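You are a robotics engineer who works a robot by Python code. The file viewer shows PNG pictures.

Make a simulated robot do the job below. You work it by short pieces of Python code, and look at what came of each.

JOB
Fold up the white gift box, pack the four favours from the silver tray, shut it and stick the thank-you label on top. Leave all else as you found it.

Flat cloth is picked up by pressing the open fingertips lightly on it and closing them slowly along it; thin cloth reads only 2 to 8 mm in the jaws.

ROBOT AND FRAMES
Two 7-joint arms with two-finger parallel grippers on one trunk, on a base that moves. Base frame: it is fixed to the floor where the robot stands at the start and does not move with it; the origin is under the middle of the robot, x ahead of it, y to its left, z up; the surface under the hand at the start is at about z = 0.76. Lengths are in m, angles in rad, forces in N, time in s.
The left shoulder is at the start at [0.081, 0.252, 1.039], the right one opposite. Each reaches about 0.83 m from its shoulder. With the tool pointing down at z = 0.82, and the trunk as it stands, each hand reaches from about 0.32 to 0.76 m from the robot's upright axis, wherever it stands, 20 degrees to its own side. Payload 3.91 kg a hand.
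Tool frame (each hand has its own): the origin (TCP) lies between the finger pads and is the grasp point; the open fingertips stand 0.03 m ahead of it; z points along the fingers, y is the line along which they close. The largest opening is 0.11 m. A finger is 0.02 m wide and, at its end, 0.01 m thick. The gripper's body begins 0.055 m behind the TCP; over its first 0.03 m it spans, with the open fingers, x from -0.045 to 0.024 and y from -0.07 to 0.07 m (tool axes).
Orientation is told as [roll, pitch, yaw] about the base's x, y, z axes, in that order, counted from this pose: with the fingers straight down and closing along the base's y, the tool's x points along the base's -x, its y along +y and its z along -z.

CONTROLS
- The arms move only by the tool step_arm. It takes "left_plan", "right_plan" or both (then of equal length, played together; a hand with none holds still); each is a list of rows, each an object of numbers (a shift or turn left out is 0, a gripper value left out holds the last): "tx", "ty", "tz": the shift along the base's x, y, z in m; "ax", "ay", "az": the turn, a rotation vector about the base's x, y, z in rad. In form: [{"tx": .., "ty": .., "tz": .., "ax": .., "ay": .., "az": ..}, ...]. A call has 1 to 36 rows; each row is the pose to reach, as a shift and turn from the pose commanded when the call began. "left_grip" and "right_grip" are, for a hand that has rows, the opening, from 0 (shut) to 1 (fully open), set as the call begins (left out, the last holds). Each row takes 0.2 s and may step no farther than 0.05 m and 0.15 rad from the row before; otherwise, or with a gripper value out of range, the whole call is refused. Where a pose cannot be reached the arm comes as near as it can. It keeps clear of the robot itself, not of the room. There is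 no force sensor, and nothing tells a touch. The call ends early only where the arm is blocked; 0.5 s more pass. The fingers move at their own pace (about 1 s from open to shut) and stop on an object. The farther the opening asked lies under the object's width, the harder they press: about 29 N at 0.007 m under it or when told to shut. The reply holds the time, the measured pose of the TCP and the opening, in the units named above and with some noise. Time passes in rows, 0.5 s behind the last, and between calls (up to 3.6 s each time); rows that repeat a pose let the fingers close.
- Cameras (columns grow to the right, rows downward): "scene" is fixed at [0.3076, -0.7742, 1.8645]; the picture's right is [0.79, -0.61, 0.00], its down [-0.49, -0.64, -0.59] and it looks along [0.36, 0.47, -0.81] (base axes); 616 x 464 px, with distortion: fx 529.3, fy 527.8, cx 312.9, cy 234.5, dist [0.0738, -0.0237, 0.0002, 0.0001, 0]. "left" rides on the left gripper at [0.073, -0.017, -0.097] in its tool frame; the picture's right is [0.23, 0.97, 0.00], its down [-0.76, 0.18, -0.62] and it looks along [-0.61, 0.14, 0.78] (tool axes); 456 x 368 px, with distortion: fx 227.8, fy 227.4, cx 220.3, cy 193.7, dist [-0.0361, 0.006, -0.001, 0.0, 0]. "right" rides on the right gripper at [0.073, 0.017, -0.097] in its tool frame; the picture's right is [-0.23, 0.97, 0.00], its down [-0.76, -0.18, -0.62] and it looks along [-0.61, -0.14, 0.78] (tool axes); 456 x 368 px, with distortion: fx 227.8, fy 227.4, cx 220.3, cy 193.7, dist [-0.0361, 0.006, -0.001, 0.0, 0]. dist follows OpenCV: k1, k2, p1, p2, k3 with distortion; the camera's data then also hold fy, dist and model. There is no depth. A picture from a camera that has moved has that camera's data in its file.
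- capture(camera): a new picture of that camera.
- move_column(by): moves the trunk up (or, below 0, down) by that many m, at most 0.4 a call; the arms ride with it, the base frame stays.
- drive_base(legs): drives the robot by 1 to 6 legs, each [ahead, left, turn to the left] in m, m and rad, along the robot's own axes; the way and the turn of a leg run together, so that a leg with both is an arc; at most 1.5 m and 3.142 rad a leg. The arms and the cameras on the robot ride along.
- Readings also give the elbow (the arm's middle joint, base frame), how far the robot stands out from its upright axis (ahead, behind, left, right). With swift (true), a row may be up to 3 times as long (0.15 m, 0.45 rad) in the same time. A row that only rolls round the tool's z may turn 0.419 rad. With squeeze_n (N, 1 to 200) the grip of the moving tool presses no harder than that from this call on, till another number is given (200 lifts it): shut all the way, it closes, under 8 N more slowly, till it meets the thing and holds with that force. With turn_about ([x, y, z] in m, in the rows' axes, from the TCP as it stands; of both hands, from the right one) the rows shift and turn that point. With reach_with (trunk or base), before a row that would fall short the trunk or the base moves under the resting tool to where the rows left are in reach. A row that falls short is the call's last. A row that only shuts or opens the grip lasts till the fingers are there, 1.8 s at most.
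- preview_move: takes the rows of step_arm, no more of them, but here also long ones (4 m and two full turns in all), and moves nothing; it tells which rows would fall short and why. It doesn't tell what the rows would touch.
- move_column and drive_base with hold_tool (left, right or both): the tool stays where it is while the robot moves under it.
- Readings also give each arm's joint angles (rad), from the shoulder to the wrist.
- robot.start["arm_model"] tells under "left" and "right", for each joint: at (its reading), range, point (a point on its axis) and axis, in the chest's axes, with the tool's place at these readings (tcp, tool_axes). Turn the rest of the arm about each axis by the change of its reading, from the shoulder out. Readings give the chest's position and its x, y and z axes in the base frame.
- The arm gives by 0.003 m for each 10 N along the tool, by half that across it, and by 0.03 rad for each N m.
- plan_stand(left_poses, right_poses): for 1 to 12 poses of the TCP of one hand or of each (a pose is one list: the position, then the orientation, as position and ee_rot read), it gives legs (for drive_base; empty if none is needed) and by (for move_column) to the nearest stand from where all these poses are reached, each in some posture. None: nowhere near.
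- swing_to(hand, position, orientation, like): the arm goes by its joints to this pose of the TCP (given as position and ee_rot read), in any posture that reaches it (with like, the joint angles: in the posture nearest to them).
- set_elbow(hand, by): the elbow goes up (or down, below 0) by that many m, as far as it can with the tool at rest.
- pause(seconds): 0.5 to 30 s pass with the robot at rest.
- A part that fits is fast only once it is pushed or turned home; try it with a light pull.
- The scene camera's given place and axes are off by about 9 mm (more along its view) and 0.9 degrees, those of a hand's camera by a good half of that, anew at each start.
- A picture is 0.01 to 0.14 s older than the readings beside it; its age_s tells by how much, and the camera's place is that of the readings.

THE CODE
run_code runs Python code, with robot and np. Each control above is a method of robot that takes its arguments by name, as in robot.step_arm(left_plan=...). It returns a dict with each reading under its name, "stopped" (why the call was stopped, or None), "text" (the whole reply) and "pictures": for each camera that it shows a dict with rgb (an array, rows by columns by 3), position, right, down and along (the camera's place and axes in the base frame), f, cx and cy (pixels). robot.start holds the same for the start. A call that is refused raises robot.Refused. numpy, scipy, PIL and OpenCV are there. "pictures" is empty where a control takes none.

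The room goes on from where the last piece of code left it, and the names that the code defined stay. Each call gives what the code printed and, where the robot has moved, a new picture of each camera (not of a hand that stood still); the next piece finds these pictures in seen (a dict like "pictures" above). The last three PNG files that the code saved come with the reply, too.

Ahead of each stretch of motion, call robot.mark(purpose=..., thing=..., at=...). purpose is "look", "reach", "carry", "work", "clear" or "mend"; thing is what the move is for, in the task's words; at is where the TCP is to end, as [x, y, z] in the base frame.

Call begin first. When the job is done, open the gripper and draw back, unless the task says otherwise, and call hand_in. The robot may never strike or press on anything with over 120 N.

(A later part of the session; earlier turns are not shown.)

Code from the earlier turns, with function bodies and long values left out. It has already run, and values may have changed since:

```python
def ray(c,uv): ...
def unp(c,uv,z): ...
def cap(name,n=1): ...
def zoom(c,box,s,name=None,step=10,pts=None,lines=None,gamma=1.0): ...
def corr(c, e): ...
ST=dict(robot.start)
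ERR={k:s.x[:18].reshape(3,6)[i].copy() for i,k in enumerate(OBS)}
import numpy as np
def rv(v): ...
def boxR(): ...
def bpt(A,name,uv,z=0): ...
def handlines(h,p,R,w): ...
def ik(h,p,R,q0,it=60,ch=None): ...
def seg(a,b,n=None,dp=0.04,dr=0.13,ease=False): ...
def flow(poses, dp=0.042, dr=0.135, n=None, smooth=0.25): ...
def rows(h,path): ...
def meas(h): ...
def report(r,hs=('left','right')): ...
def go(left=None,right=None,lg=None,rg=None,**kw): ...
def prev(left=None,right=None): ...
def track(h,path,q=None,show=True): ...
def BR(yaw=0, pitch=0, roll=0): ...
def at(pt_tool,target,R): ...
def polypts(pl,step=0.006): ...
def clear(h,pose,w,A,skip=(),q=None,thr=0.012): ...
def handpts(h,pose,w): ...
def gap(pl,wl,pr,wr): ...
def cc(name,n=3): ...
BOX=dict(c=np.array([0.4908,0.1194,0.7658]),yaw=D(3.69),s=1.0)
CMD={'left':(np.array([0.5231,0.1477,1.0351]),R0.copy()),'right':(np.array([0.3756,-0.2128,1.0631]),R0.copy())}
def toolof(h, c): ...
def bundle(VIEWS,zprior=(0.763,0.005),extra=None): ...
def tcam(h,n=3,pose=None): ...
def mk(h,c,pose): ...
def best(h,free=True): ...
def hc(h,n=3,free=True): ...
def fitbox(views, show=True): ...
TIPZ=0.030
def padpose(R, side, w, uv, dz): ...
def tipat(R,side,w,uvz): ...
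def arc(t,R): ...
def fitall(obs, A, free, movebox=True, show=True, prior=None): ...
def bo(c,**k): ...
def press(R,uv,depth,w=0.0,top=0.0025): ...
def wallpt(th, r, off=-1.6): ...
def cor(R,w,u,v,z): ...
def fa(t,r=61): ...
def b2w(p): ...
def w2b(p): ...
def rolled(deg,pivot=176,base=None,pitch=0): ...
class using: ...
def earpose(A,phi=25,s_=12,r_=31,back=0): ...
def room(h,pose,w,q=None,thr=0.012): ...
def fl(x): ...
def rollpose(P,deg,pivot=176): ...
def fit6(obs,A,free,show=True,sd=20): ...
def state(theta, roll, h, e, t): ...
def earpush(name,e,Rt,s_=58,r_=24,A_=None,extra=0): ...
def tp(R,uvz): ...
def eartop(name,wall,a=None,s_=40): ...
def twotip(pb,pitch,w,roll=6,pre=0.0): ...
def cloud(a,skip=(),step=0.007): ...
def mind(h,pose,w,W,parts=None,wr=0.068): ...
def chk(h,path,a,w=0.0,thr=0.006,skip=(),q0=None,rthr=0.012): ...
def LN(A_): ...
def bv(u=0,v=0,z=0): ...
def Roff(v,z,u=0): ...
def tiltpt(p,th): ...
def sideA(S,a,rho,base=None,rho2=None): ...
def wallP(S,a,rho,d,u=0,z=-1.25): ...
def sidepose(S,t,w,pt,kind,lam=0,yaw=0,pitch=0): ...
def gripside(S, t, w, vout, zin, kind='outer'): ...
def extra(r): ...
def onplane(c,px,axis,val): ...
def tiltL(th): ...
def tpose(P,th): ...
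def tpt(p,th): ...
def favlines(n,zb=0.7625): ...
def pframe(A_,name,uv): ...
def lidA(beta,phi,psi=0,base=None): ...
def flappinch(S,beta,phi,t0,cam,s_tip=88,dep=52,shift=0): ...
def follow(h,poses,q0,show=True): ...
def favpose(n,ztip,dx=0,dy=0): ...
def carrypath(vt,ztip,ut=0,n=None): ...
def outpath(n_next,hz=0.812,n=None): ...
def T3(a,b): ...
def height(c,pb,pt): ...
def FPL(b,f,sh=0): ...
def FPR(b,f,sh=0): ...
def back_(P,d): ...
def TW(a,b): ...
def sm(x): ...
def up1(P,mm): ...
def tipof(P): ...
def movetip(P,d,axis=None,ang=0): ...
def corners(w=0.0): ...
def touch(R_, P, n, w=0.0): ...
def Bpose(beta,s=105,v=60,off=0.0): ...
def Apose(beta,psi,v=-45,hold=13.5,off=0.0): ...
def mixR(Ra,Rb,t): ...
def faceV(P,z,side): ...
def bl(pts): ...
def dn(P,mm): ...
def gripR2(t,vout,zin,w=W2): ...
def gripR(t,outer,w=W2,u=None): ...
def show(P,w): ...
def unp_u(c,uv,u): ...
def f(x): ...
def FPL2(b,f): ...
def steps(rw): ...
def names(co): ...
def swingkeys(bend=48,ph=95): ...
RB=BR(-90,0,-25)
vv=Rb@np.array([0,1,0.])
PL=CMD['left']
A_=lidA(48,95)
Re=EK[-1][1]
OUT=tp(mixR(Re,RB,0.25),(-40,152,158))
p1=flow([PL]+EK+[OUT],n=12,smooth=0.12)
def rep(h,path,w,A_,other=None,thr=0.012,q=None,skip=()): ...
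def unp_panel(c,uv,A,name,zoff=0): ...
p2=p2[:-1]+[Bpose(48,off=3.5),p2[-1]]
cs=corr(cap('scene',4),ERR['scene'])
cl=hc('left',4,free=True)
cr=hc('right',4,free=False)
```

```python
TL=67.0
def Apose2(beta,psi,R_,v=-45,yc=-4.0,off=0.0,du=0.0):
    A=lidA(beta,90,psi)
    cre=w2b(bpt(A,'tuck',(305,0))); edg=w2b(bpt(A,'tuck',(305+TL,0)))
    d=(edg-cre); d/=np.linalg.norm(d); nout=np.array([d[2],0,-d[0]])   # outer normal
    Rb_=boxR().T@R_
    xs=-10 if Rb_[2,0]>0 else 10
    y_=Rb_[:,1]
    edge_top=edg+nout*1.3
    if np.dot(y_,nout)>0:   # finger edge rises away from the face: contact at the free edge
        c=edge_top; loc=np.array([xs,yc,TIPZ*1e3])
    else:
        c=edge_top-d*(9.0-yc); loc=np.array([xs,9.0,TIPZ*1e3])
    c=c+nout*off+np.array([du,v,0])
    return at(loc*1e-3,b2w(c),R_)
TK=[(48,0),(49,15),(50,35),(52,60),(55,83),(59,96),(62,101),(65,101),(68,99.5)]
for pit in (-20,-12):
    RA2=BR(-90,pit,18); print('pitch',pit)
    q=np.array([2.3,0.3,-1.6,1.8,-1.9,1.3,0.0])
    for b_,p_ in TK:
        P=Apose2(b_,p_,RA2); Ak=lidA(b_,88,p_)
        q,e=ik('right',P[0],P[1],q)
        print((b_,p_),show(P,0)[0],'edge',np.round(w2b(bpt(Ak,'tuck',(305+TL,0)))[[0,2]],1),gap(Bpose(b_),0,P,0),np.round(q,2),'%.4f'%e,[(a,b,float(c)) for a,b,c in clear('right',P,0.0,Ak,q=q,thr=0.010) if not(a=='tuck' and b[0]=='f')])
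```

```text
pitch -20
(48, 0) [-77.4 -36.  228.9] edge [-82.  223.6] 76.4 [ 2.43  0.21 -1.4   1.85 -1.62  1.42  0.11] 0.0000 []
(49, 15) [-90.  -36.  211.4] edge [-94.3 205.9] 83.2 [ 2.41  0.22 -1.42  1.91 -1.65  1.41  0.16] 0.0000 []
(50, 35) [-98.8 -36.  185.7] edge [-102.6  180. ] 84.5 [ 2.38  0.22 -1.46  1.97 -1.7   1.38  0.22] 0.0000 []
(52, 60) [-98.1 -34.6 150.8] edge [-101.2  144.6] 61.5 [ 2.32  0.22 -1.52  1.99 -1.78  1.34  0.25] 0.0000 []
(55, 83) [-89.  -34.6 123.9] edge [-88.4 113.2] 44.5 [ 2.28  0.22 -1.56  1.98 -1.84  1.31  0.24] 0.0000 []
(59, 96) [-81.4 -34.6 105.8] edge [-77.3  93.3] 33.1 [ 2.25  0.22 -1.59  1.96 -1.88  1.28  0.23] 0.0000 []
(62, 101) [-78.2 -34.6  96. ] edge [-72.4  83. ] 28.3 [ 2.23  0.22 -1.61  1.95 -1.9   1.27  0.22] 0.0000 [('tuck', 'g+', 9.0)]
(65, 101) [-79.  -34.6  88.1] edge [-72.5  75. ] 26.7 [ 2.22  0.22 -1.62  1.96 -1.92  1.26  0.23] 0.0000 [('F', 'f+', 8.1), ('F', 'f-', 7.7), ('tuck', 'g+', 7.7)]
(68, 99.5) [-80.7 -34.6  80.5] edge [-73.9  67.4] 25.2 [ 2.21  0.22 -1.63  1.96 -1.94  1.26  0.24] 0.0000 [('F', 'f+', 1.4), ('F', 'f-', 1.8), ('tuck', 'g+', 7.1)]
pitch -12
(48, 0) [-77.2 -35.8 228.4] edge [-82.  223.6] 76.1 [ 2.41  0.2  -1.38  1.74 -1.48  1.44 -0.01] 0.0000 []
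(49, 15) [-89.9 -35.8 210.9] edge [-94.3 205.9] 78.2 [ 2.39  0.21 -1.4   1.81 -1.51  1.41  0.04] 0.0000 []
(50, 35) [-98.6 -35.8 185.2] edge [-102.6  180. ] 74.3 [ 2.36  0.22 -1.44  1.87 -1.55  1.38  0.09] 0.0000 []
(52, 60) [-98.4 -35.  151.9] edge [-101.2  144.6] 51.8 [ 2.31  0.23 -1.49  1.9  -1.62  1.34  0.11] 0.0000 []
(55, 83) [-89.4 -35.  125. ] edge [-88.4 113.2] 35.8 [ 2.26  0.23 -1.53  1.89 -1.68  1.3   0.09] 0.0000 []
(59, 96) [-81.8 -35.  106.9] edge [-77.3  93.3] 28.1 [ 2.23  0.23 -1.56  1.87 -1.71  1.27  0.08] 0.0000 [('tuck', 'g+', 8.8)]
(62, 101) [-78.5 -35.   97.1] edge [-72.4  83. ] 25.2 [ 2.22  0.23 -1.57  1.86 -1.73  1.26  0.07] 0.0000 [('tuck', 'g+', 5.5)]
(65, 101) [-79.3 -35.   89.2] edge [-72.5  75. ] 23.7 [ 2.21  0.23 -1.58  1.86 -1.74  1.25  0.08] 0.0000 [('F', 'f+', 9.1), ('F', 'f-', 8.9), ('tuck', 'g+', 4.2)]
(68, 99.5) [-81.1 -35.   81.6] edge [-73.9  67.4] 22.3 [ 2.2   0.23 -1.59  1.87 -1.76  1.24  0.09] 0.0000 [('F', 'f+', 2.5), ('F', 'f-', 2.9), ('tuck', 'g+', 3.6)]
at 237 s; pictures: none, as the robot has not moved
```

```python
RA2=BR(-90,-20,18)
PRn=CMD['right']; Rs=PRn[1]
A_=lidA(47.5,87); 
HV=Apose2(47.5,0,RA2); HV=up1(HV,14)
keys=[PRn,back_(PRn,0.040),tp(mixR(Rs,RA2,0.06),(-84,-106,133)),tp(mixR(Rs,RA2,0.35),(-118,-118,175)),tp(mixR(Rs,RA2,0.72),(-118,-95,232)),tp(mixR(Rs,RA2,0.95),(-92,-50,250)),HV]
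p3=flow(keys,n=18,smooth=0.15)
def rep2(h,path,w,A_,other,thr=0.012,q=None):
    q=np.array(ST[h+'_joint angles']) if q is None else q
    for P in path:
        q,e=ik(h,P[0],P[1],q)
        g=gap(other,0.0,P,w)
        print(show(P,0)[0],g,np.round(q,2),'' if e<1e-3 else 'IKERR %.4f'%e,[(a,b,float(c)) for a,b,c in clear(h,P,w,A_,q=q,thr=thr)],room(h,P,w,q,0.02) or '')
    return q
q=rep2('right',p3,0.020,A_,CMD['left'],thr=0.016)
print(steps(rows('right',p3)))
TKp=[Apose2(b_,p_,RA2) for b_,p_ in TK]
print(robot.preview_move(right_plan=rows('right',p3+TKp))['text'][:600])
```

```text
[-38.6 -91.8 112.1] 115.5 [ 2.35  0.03 -2.    2.14 -2.63  1.79  2.26]  [('dR', 'f+', 0.5), ('dR', 'g+', 12.8)] 
[-66.3 -95.9 124.2] 126.4 [ 2.38  0.03 -1.97  2.24 -2.59  1.85  2.27]  [] 
[ -85.4 -106.3  135.5] 144.6 [ 2.43  0.08 -1.95  2.34 -2.55  1.83  2.22]  [] 
[ -93.4 -109.2  145.1] 153.6 [ 2.48  0.12 -1.93  2.4  -2.52  1.77  2.13]  [] 
[-100.9 -111.8  154.5] 163.3 [ 2.53  0.17 -1.91  2.45 -2.48  1.69  2.04]  [] 
[-108.6 -114.6  163.9] 170.7 [ 2.57  0.22 -1.89  2.48 -2.43  1.61  1.93]  [] 
[-116.1 -117.1  173.3] 172.2 [ 2.62  0.28 -1.86  2.51 -2.37  1.52  1.82]  [] 
[-117.8 -114.3  183.2] 167.9 [ 2.67  0.32 -1.83  2.5  -2.29  1.41  1.69]  [] 
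[-117.7 -110.   193.4] 161.9 [ 2.71  0.36 -1.81  2.47 -2.2   1.31  1.53]  [] 
[-117.7 -105.8  203.6] 156.7 [ 2.75  0.39 -1.79  2.44 -2.1   1.22  1.37]  [] 
[-117.7 -101.7  213.7] 152.3 [ 2.78  0.41 -1.78  2.39 -1.99  1.14  1.2 ]  [] 
[-117.9  -97.9  223.9] 148.8 [ 2.81  0.42 -1.76  2.34 -1.86  1.09  1.01]  [] 
[-116.1  -91.9  232.8] 143.2 [ 2.83  0.42 -1.75  2.27 -1.73  1.05  0.82]  [] 
[-109.1  -79.3  238.1] 129.2 [ 2.83  0.38 -1.74  2.18 -1.62  1.04  0.63]  [] 
[-101.7  -66.6  243.2] 113.6 [ 2.81  0.34 -1.72  2.08 -1.52  1.05  0.44]  [] 
[-94.1 -53.9 248.1] 98.2 [ 2.8   0.29 -1.7   1.97 -1.42  1.09  0.25]  [] 
[-82.7 -41.9 246.6] 82.6 [ 2.77  0.24 -1.7   1.87 -1.37  1.12  0.11]  [('tuck', 'f-', 14.3)] 
[-76.1 -36.  244.2] 75.2 [ 2.75  0.22 -1.7   1.82 -1.35  1.13  0.05]  [('tuck', 'f-', 9.6)] 
(np.float64(0.0308), 0.108)
every row is in reach
at 237 s; pictures: scene
```

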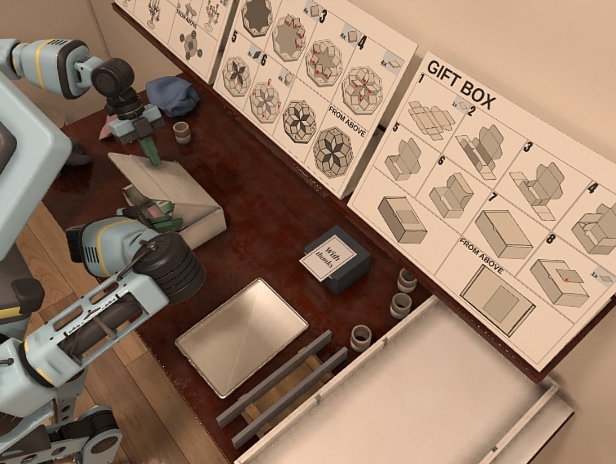

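```python
HV=up1(Apose2(47.5,0,RA2),17)
sh=lambda P,dv:(P[0]+vv*dv*1e-3,P[1])
keys=[PRn,sh(back_(PRn,0.040),-4),tp(mixR(Rs,RA2,0.06),(-82,-108,133)),tp(mixR(Rs,RA2,0.35),(-112,-122,175)),tp(mixR(Rs,RA2,0.72),(-115,-98,234)),tp(mixR(Rs,RA2,0.95),(-92,-52,254)),HV]
p3=flow(keys,n=16,smooth=0.15)
q=np.array(ST['right_joint angles']); mn=[]
for P in p3:
    q,e=ik('right',P[0],P[1],q); mn+=[(float(c),a,b) for a,b,c in clear('right',P,0.026,A_,q=q,thr=0.014)]
print(mn,steps(rows('right',p3)),robot.preview_move(right_plan=rows('right',p3))['text'][:200])
robot.mark(purpose='reach',thing='tuck flap of the lid',at=[float(x) for x in HV[0]])
r=go(right=[PRn]+p3,rg=0.026/0.11)
cs=corr(cap('scene',4),ERR['scene'])
cl=hc('left',4,free=True); cr=hc('right',4,free=True)
zoom(cs,(90,110,260,280),6,'s.png',lines=LN(A_))
zoom(cl,(0,0,456,368),2.5,'l.png',lines=LN(A_))
zoom(cr,(0,0,456,368),2.5,'r.png',lines=LN(A_))
```

```text
[(5.4, 'dR', 'f+'), (12.4, 'tuck', 'f-')] (np.float64(0.0353), 0.122) every row is in reach
left t 241.4 pos [0.5498 0.1864 0.9438] err mm [-0.4  0.9 -0.1] rot err deg [-0.2 -0.1  0.2] w 0.0 q [2.55, 0.806, -1.908, 1.691, 2.129, -1.161, -0.749]
right t 241.4 pos [0.4563 0.07   1.0373] err mm [-0.1 -0.4 -0.5] rot err deg [ 0.1 -0.2  0.1] w 0.0262 q [2.616, 0.225, -1.553, 1.813, -1.457, 1.267, 0.07]
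["right joints allow a turn about the tool's z of: [2.967, -2.967]"]
at 241 s; pictures: scene, right, s.png, l.png, r.png
```

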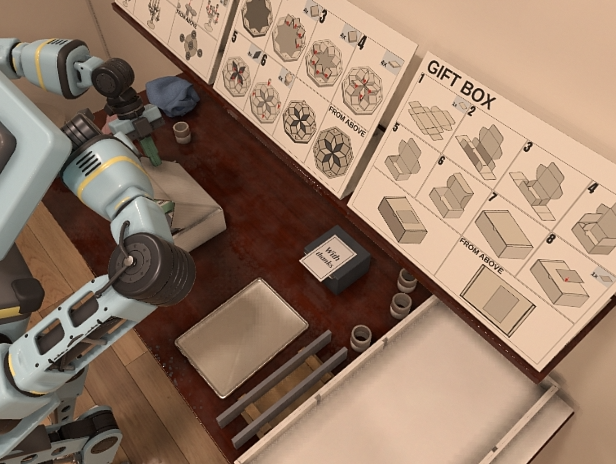

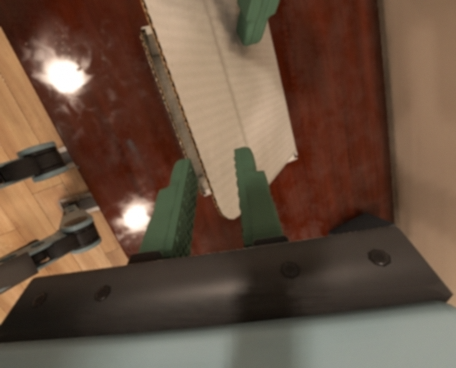

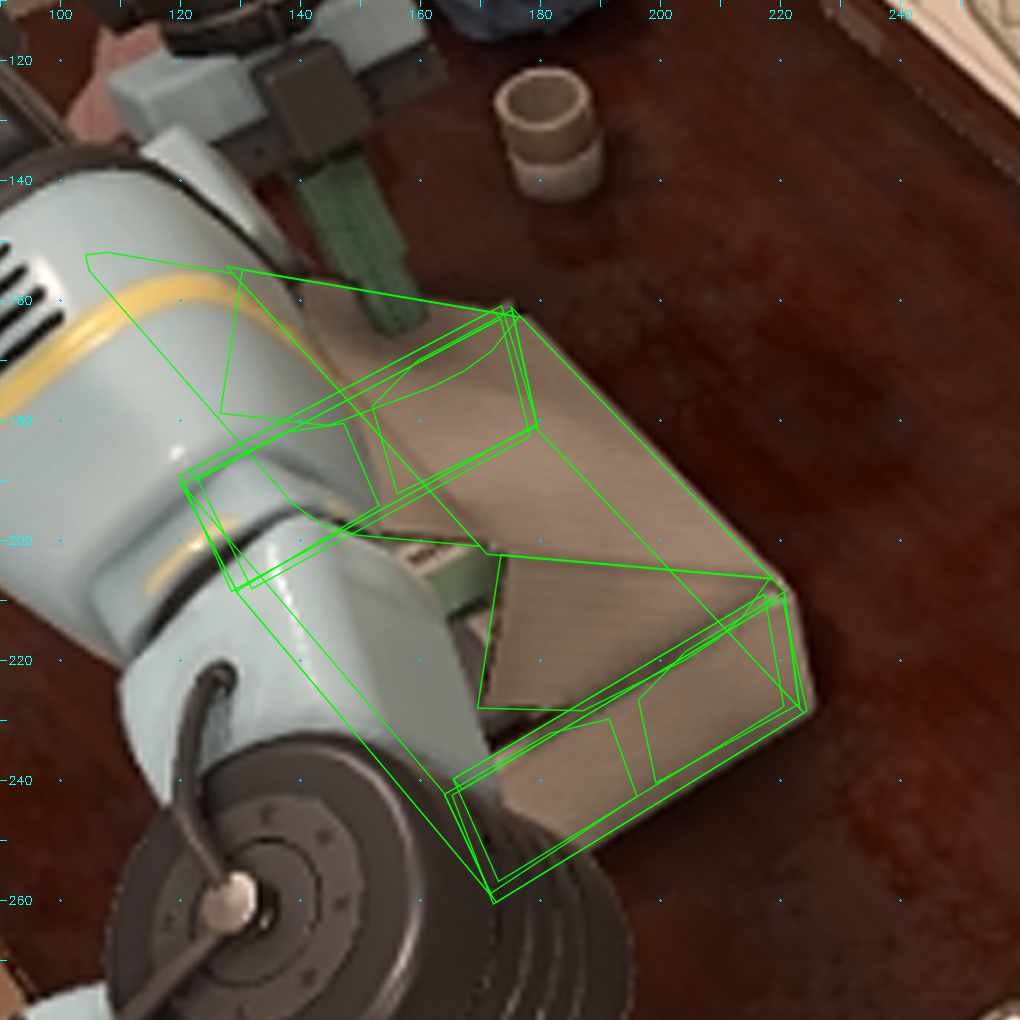

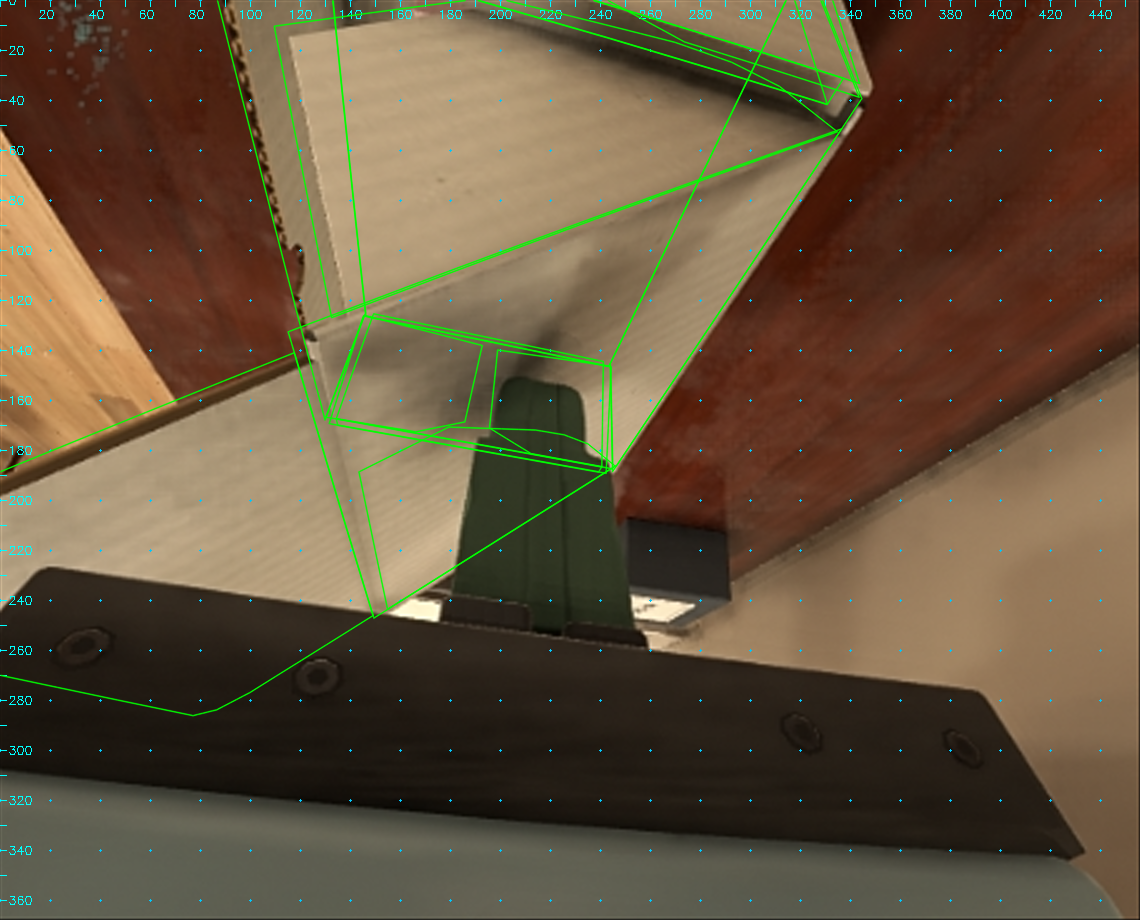

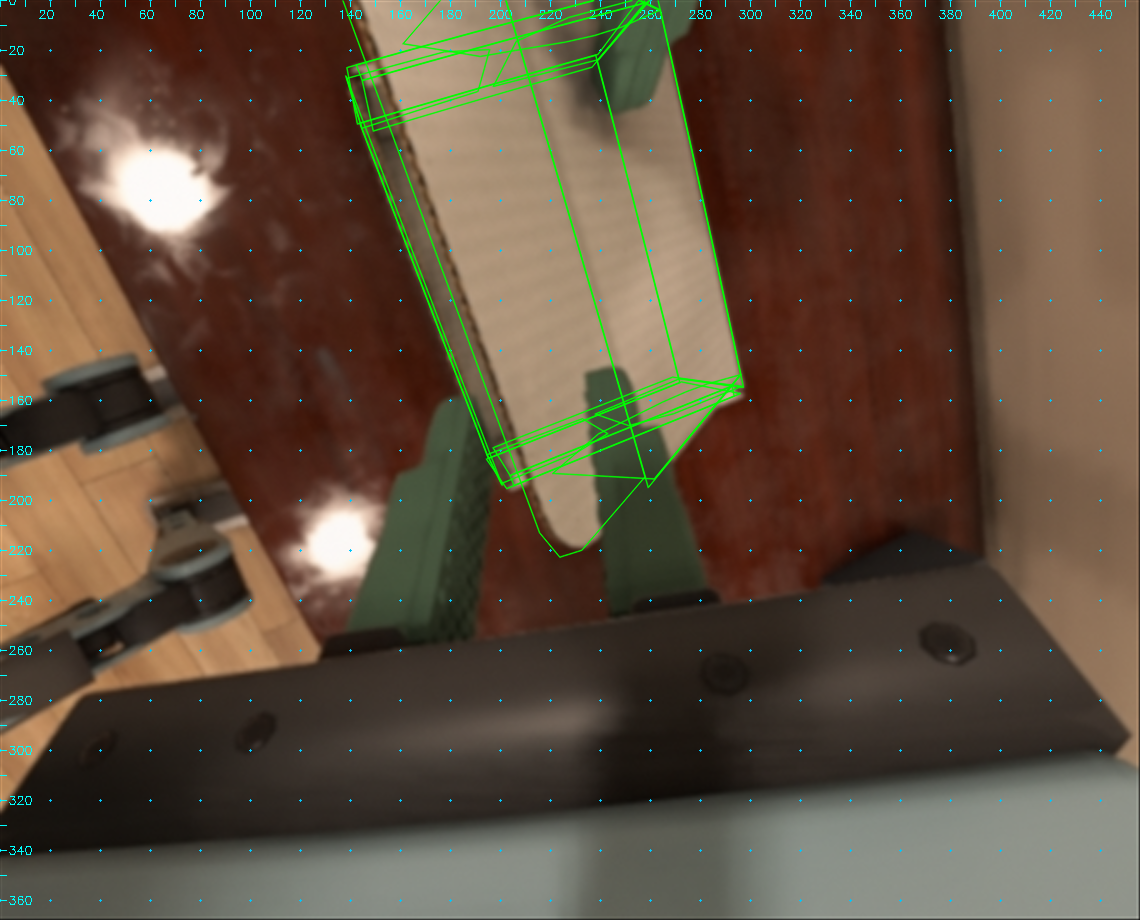

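```python
cl=hc('left',8,free=True); cr=hc('right',8,free=True)
def tuckline(A): return [[bpt(A,'tuck',(305+TL,-70)),bpt(A,'tuck',(305+TL,70))]]
print(type(LN(A_)),type(LN(A_)[0]),np.array(LN(A_)[0]).shape)
zoom(cr,(120,0,310,230),5,'r.png',step=10)
zoom(cl,(70,0,370,200),4,'l.png',step=10)
for uv in [(145,2),(166,70),(184,122),(203,170),(218,205)]: print('R edge',np.round(unp_panel(cr,uv,A_,'tuck'),1))
for uv in [(213,12),(223,55),(236,110),(243,140)]: print('R crease',np.round(unp_panel(cr,uv,A_,'tuck',-1.3),1),np.round(unp_panel(cr,uv,A_,'tuck',1.3),1))
```

```text
<class 'list'> <class 'numpy.ndarray'> (6, 3)
R edge [370.9  65.5]
R edge [374.1  27.3]
R edge [375.1  -5.6]
R edge [373.6 -40.9]
R edge [371.2 -71.3]
R crease [294.5  69. ] [289.5  70.9]
R crease [298.6  35.6] [293.7  36.6]
R crease [303.8 -10.7] [299.  -10.9]
R crease [306.9 -38. ] [302.1 -38.8]
at 241 s; pictures: r.png, l.png
```

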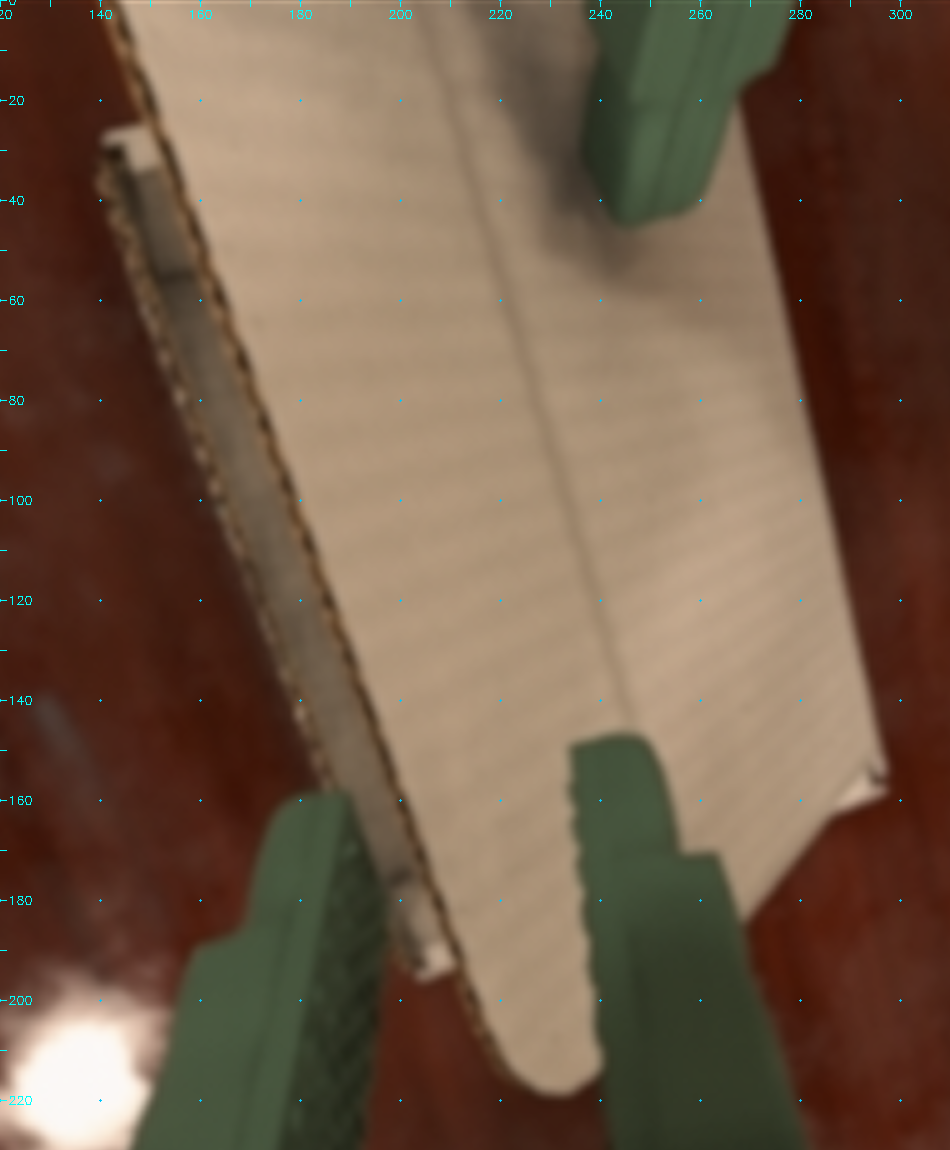

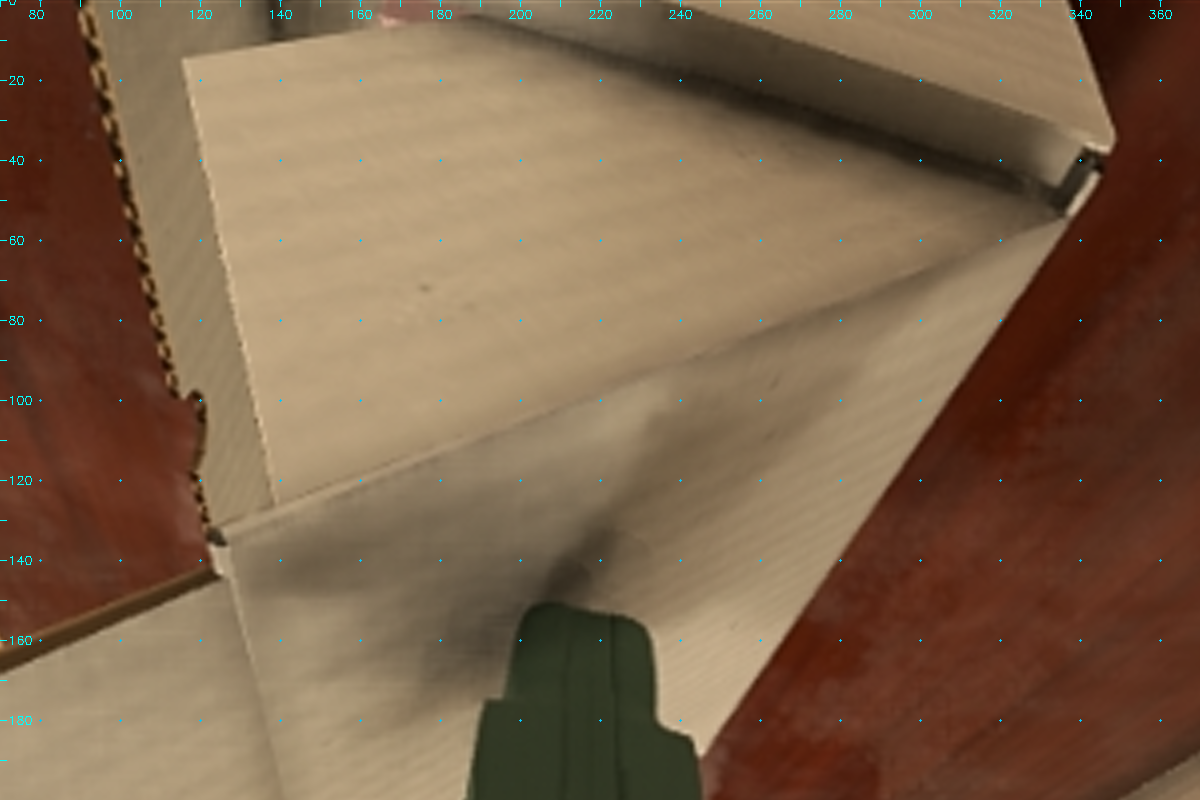

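```python
for uv in [(143.7,2),(158.5,45),(177,95),(192,135),(206.3,175),(214,197)]: print('R edge',np.round(unp_panel(cr,uv,A_,'tuck'),1))
for uv in [(208,10),(219,50),(229,85),(241,125),(246,143)]: print('R crease',np.round(unp_panel(cr,uv,A_,'tuck',-1.3),1))
for uv in [(128.5,150),(134,173),(140,198)]: print('L crease',np.round(unp_panel(cl,uv,A_,'tuck',-1.3),1))
zt=BOX['c'][2]+0.074
for uv in [(141,37),(160.5,87),(181,142)]: print('R front top',np.round(w2b(unp(cr,uv,zt)),1))
for uv in [(91.5,2),(102,45),(113,97)]: print('L front top',np.round(w2b(unp(cl,uv,zt)),1))
for uv in [(268,22),(282,87),(297,153)]: print('R back top',np.round(w2b(unp(cr,uv,zt+0.004)),1))
for uv in [(337,54),(300,107),(250,182)]: print('L back top',np.round(w2b(unp(cl,uv,zt+0.004)),1))
print('model front top',np.round(w2b(bpt(A_,'F',(-153.7,0))),1),'hinge',np.round(w2b(bpt(A_,'lid',(154.5,0))),1),'outer side sign',np.round(w2b(bpt(A_,'tuck',(305,0),-1.3))-w2b(bpt(A_,'tuck',(305,0),0)),2))
```

```text
R edge [372.   65.3]
R edge [372.7  41.9]
R edge [372.4  11.7]
R edge [371.9 -15.4]
R edge [372.1 -45.6]
R edge [372.4 -63.7]
R crease [301.8  69.5]
R crease [303.   39.5]
R crease [303.3  11.1]
R crease [302.5 -24.8]
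R crease [302.9 -42.1]
L crease [301.   85.5]
L crease [301.1  66.3]
L crease [301.1  36.2]
R front top [-78.7  99.1  73.4]
R front top [-78.1  42.2  73.4]
R front top [-78.7 -28.6  73.4]
L front top [-78.6  84.2  73.4]
L front top [-78.4  57.1  73.4]
L front top [-79.8   9.4  73.4]
R back top [80.3 76.3 77.4]
R back top [79.6 -4.7 77.4]
R back top [  80.7 -102.3   77.4]
L back top [81.8 95.6 77.4]
L back top [80.9 48.2 77.4]
L back top [ 81.4 -85.1  77.4]
model front top [-79.3  -0.   77.6] hinge [79.7  0.  78.1] outer side sign [0.88 0.   0.96]
at 241 s; pictures: none, as the robot has not moved
```

```python
HG=np.array([80.3,0,77.7]); L1=148.0; TL2=69.7
def chain(beta,psi):
    b_=np.radians(beta); t_=np.radians(beta+psi)
    cre=HG+L1*np.array([-np.sin(b_),0,np.cos(b_)]); d=np.array([-np.sin(t_),0,np.cos(t_)])
    return cre,cre+TL2*d,d
def Apose3(beta,psi,R_=None,v=-45,yc=-4.0,off=0.0):
    R_=RA2 if R_ is None else R_
    cre,edg,d=chain(beta,psi); nout=np.array([d[2],0,-d[0]])
    Rb_=boxR().T@R_
    xs=-10 if Rb_[2,0]>0 else 10
    y_=Rb_[:,1]; et=edg+nout*1.3
    if np.dot(y_,nout)>0: c=et; loc=np.array([xs,yc,TIPZ*1e3])
    else: c=et-d*(9.0-yc); loc=np.array([xs,9.0,TIPZ*1e3])
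    return at(loc*1e-3,b2w(c+nout*off+np.array([0,v,0])),R_)
print(np.round(chain(47.5,0)[1],1),np.round(w2b(bpt(A_,'tuck',(372.2,0))),1))
k1=[(47.7,0),(48.2,7),(48.8,16),(49.4,26),(50,37),(51,49),(52,60)]
pa=[up1(Apose3(47.7,0),h_) for h_ in (15,10,4)]+[Apose3(*k_) for k_ in k1]
pb=[Bpose(48,off=1.0)]*3+[Bpose(k_[0]+0.3,off=1.0) for k_ in k1]
for P in pa: print(show(P,0)[0])
print(steps(rows('right',pa)))
robot.mark(purpose='work',thing='tuck flap of the lid',at=[float(x) for x in pa[-1][0]])
r=go(left=pb,right=pa,rg=0.0)
def AA(b_,p_):
    return lidA(b_,88,p_)
def chl(b_,p_):
    cre,edg,d=chain(b_,p_); V=np.array([0,1.,0])
    return [np.array([b2w(x) for x in (HG+96*V,cre+96*V,cre-96*V,HG-96*V)]),np.array([b2w(x) for x in (cre+92*V,edg+92*V,edg-92*V,cre-92*V)]),np.array([b2w(np.array([-78.6,y,74.])) for y in (-105,105)])]
cs=corr(cap('scene',4),ERR['scene'])
cl=hc('left',4,free=True); cr=hc('right',4,free=True)
zoom(cs,(90,110,260,280),6,'s.png',lines=chl(52,60))
zoom(cl,(0,0,456,368),2.5,'l.png',lines=chl(52,60))
zoom(cr,(0,0,456,368),2.5,'r.png',lines=chl(52,60))
```

```text
[-80.2   0.  224.8] [-80.8   0.  225.1]
[-76.1 -36.  244.4]
[-76.1 -36.  239.5]
[-76.1 -36.  233.5]
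[-76.1 -36.  229.5]
[-82.8 -36.  221.6]
[-89.8 -36.  210.4]
[-95.5 -36.  197.2]
[-98.9 -36.  182.1]
[-99.9 -36.  164.4]
[-97.8 -34.6 148.9]
(np.float64(0.0179), 0.0)
left t 243.9 pos [0.5454 0.1863 0.9377] err mm [ 0.4  1.1 -0.2] rot err deg [-0.2 -0.1  0.2] w 0.0 q [2.545, 0.819, -1.911, 1.716, 2.115, -1.148, -0.738]
right t 243.9 pos [0.4349 0.0703 0.9393] err mm [ 0.4 -0.1  0.5] rot err deg [0.2 0.  0.3] w 0.0 q [2.52, 0.213, -1.703, 1.988, -1.676, 1.133, 0.272]
["left joints allow a turn about the tool's z of: [2.269, -4.014]", "right joints allow a turn about the tool's z of: [2.793, -3.142]"]
at 244 s; pictures: scene, right, left, s.png, l.png, r.png
```

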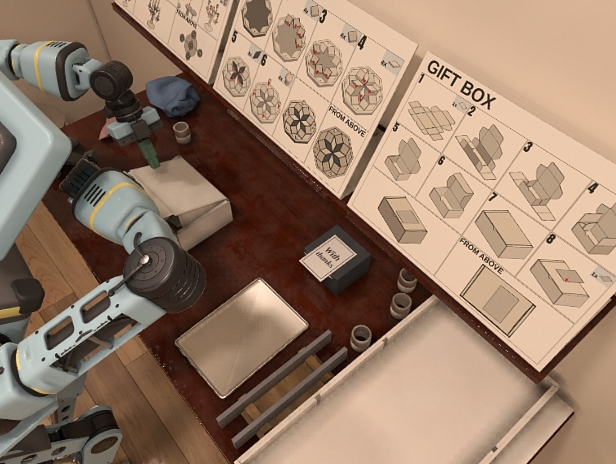

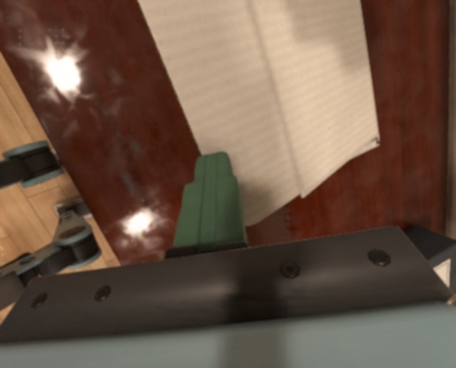

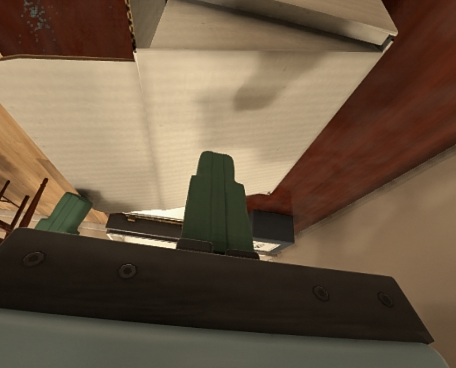

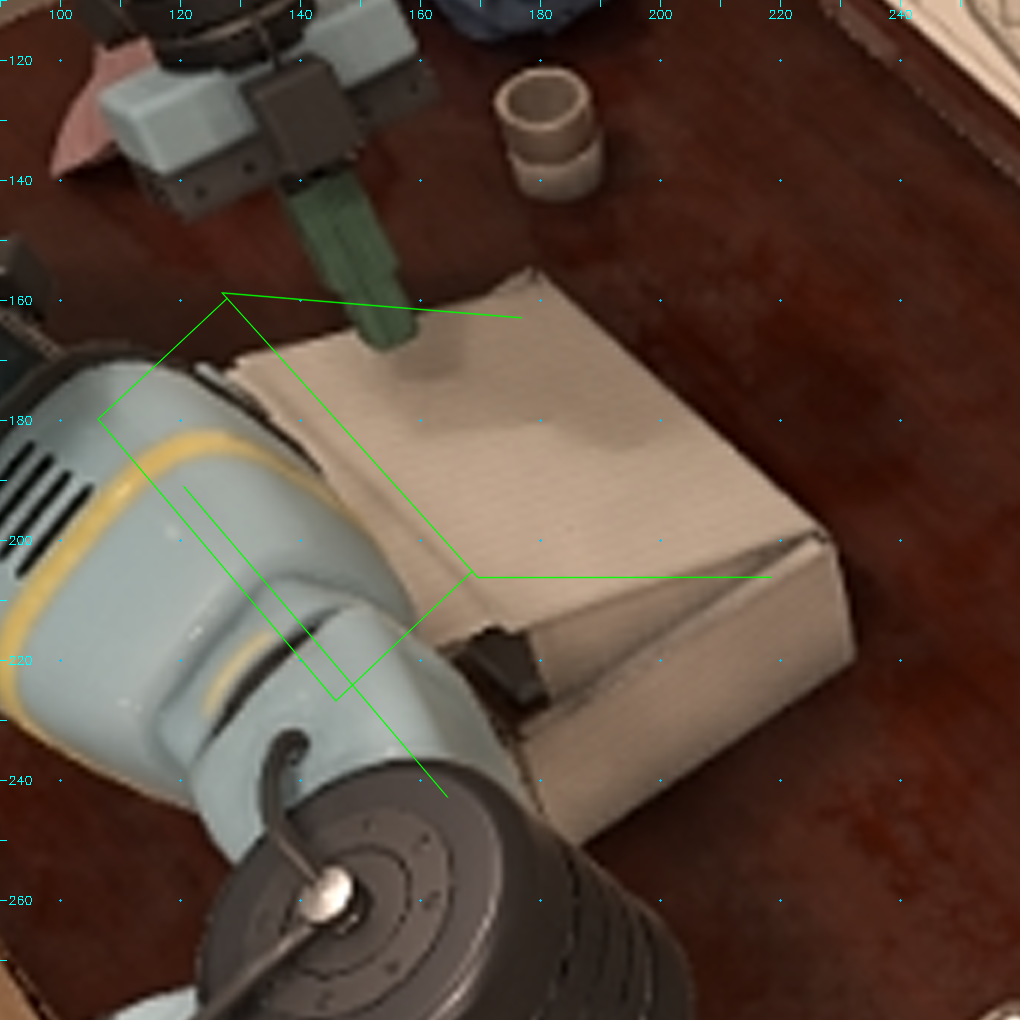

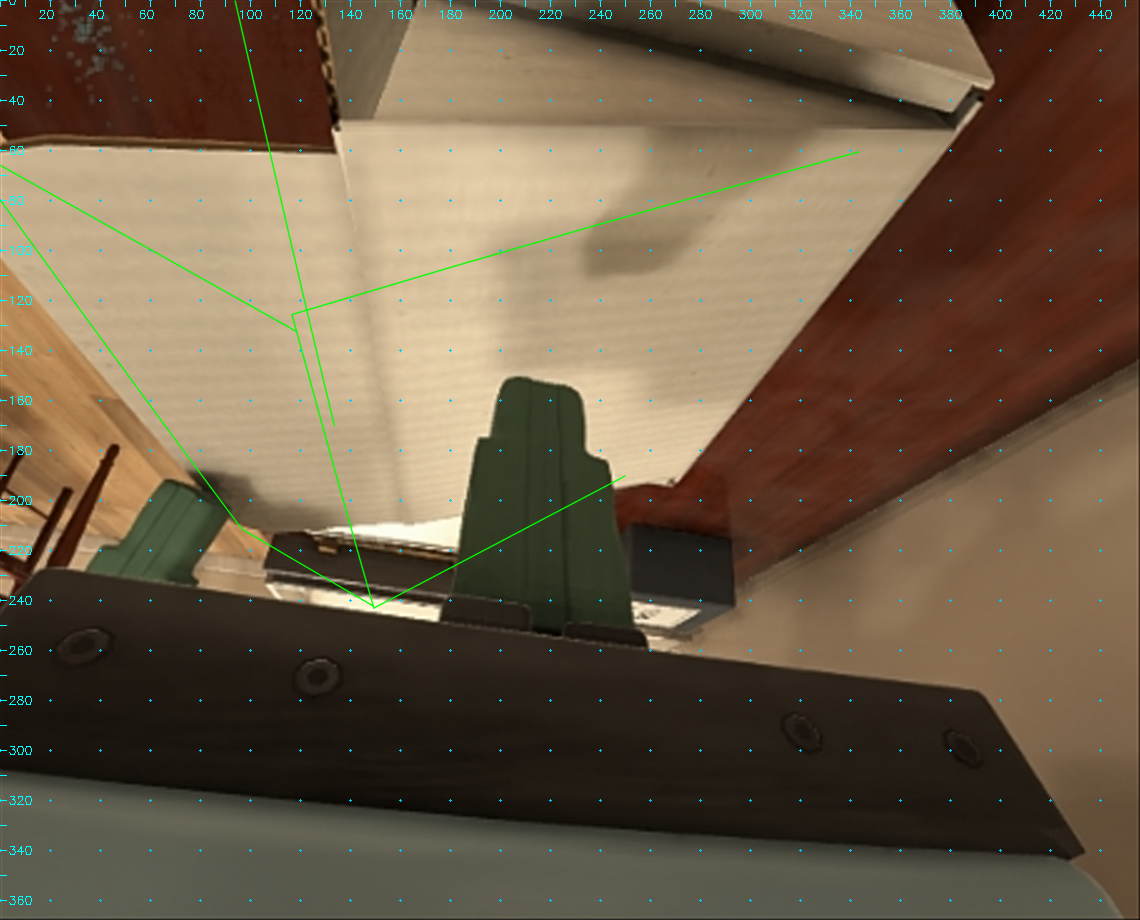

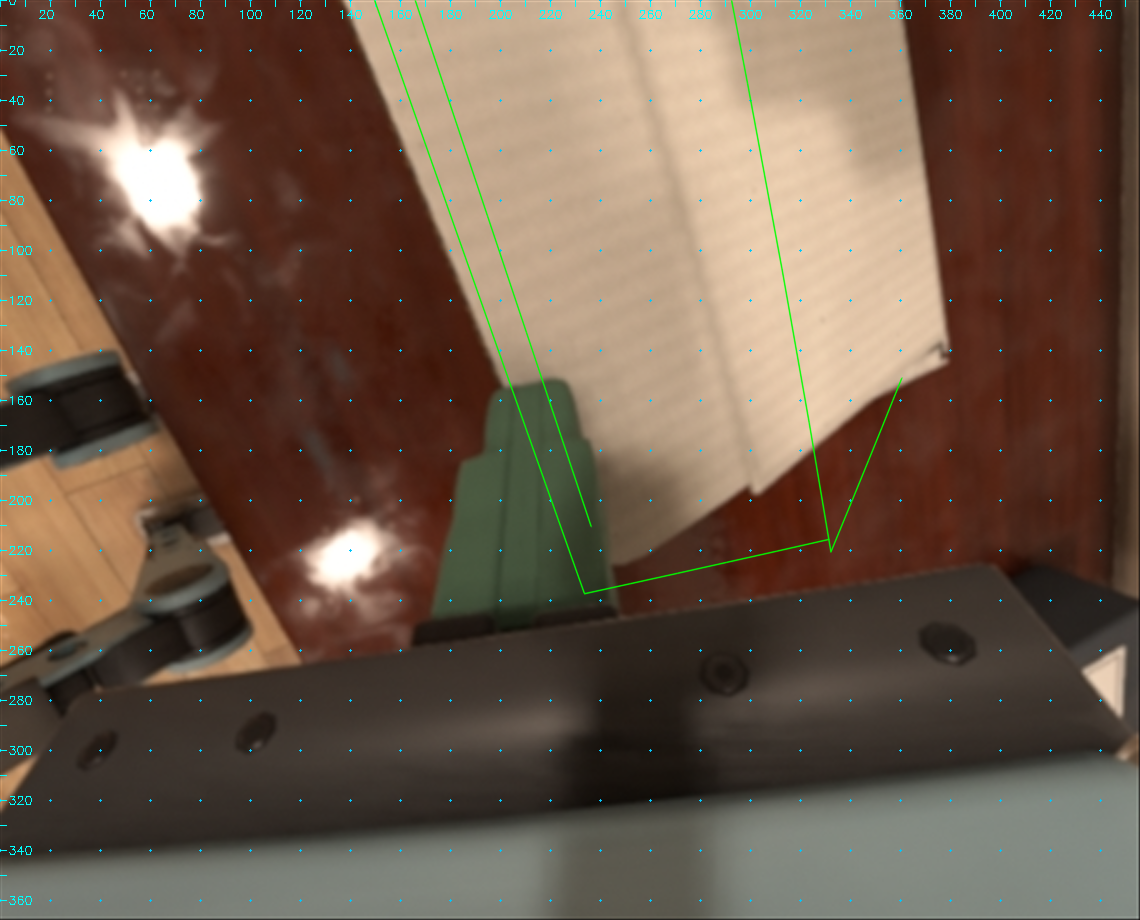

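```python
cs=corr(cap('scene',8),ERR['scene']); cl=hc('left',8,free=True); cr=hc('right',8,free=True)
zoom(cs,(115,140,245,260),8,'s.png',step=10)
zoom(cl,(110,0,410,225),4,'l.png',step=10)
zoom(cr,(130,0,400,240),4.2,'r.png',step=10)
```

```text
at 244 s; pictures: s.png, l.png, r.png
```

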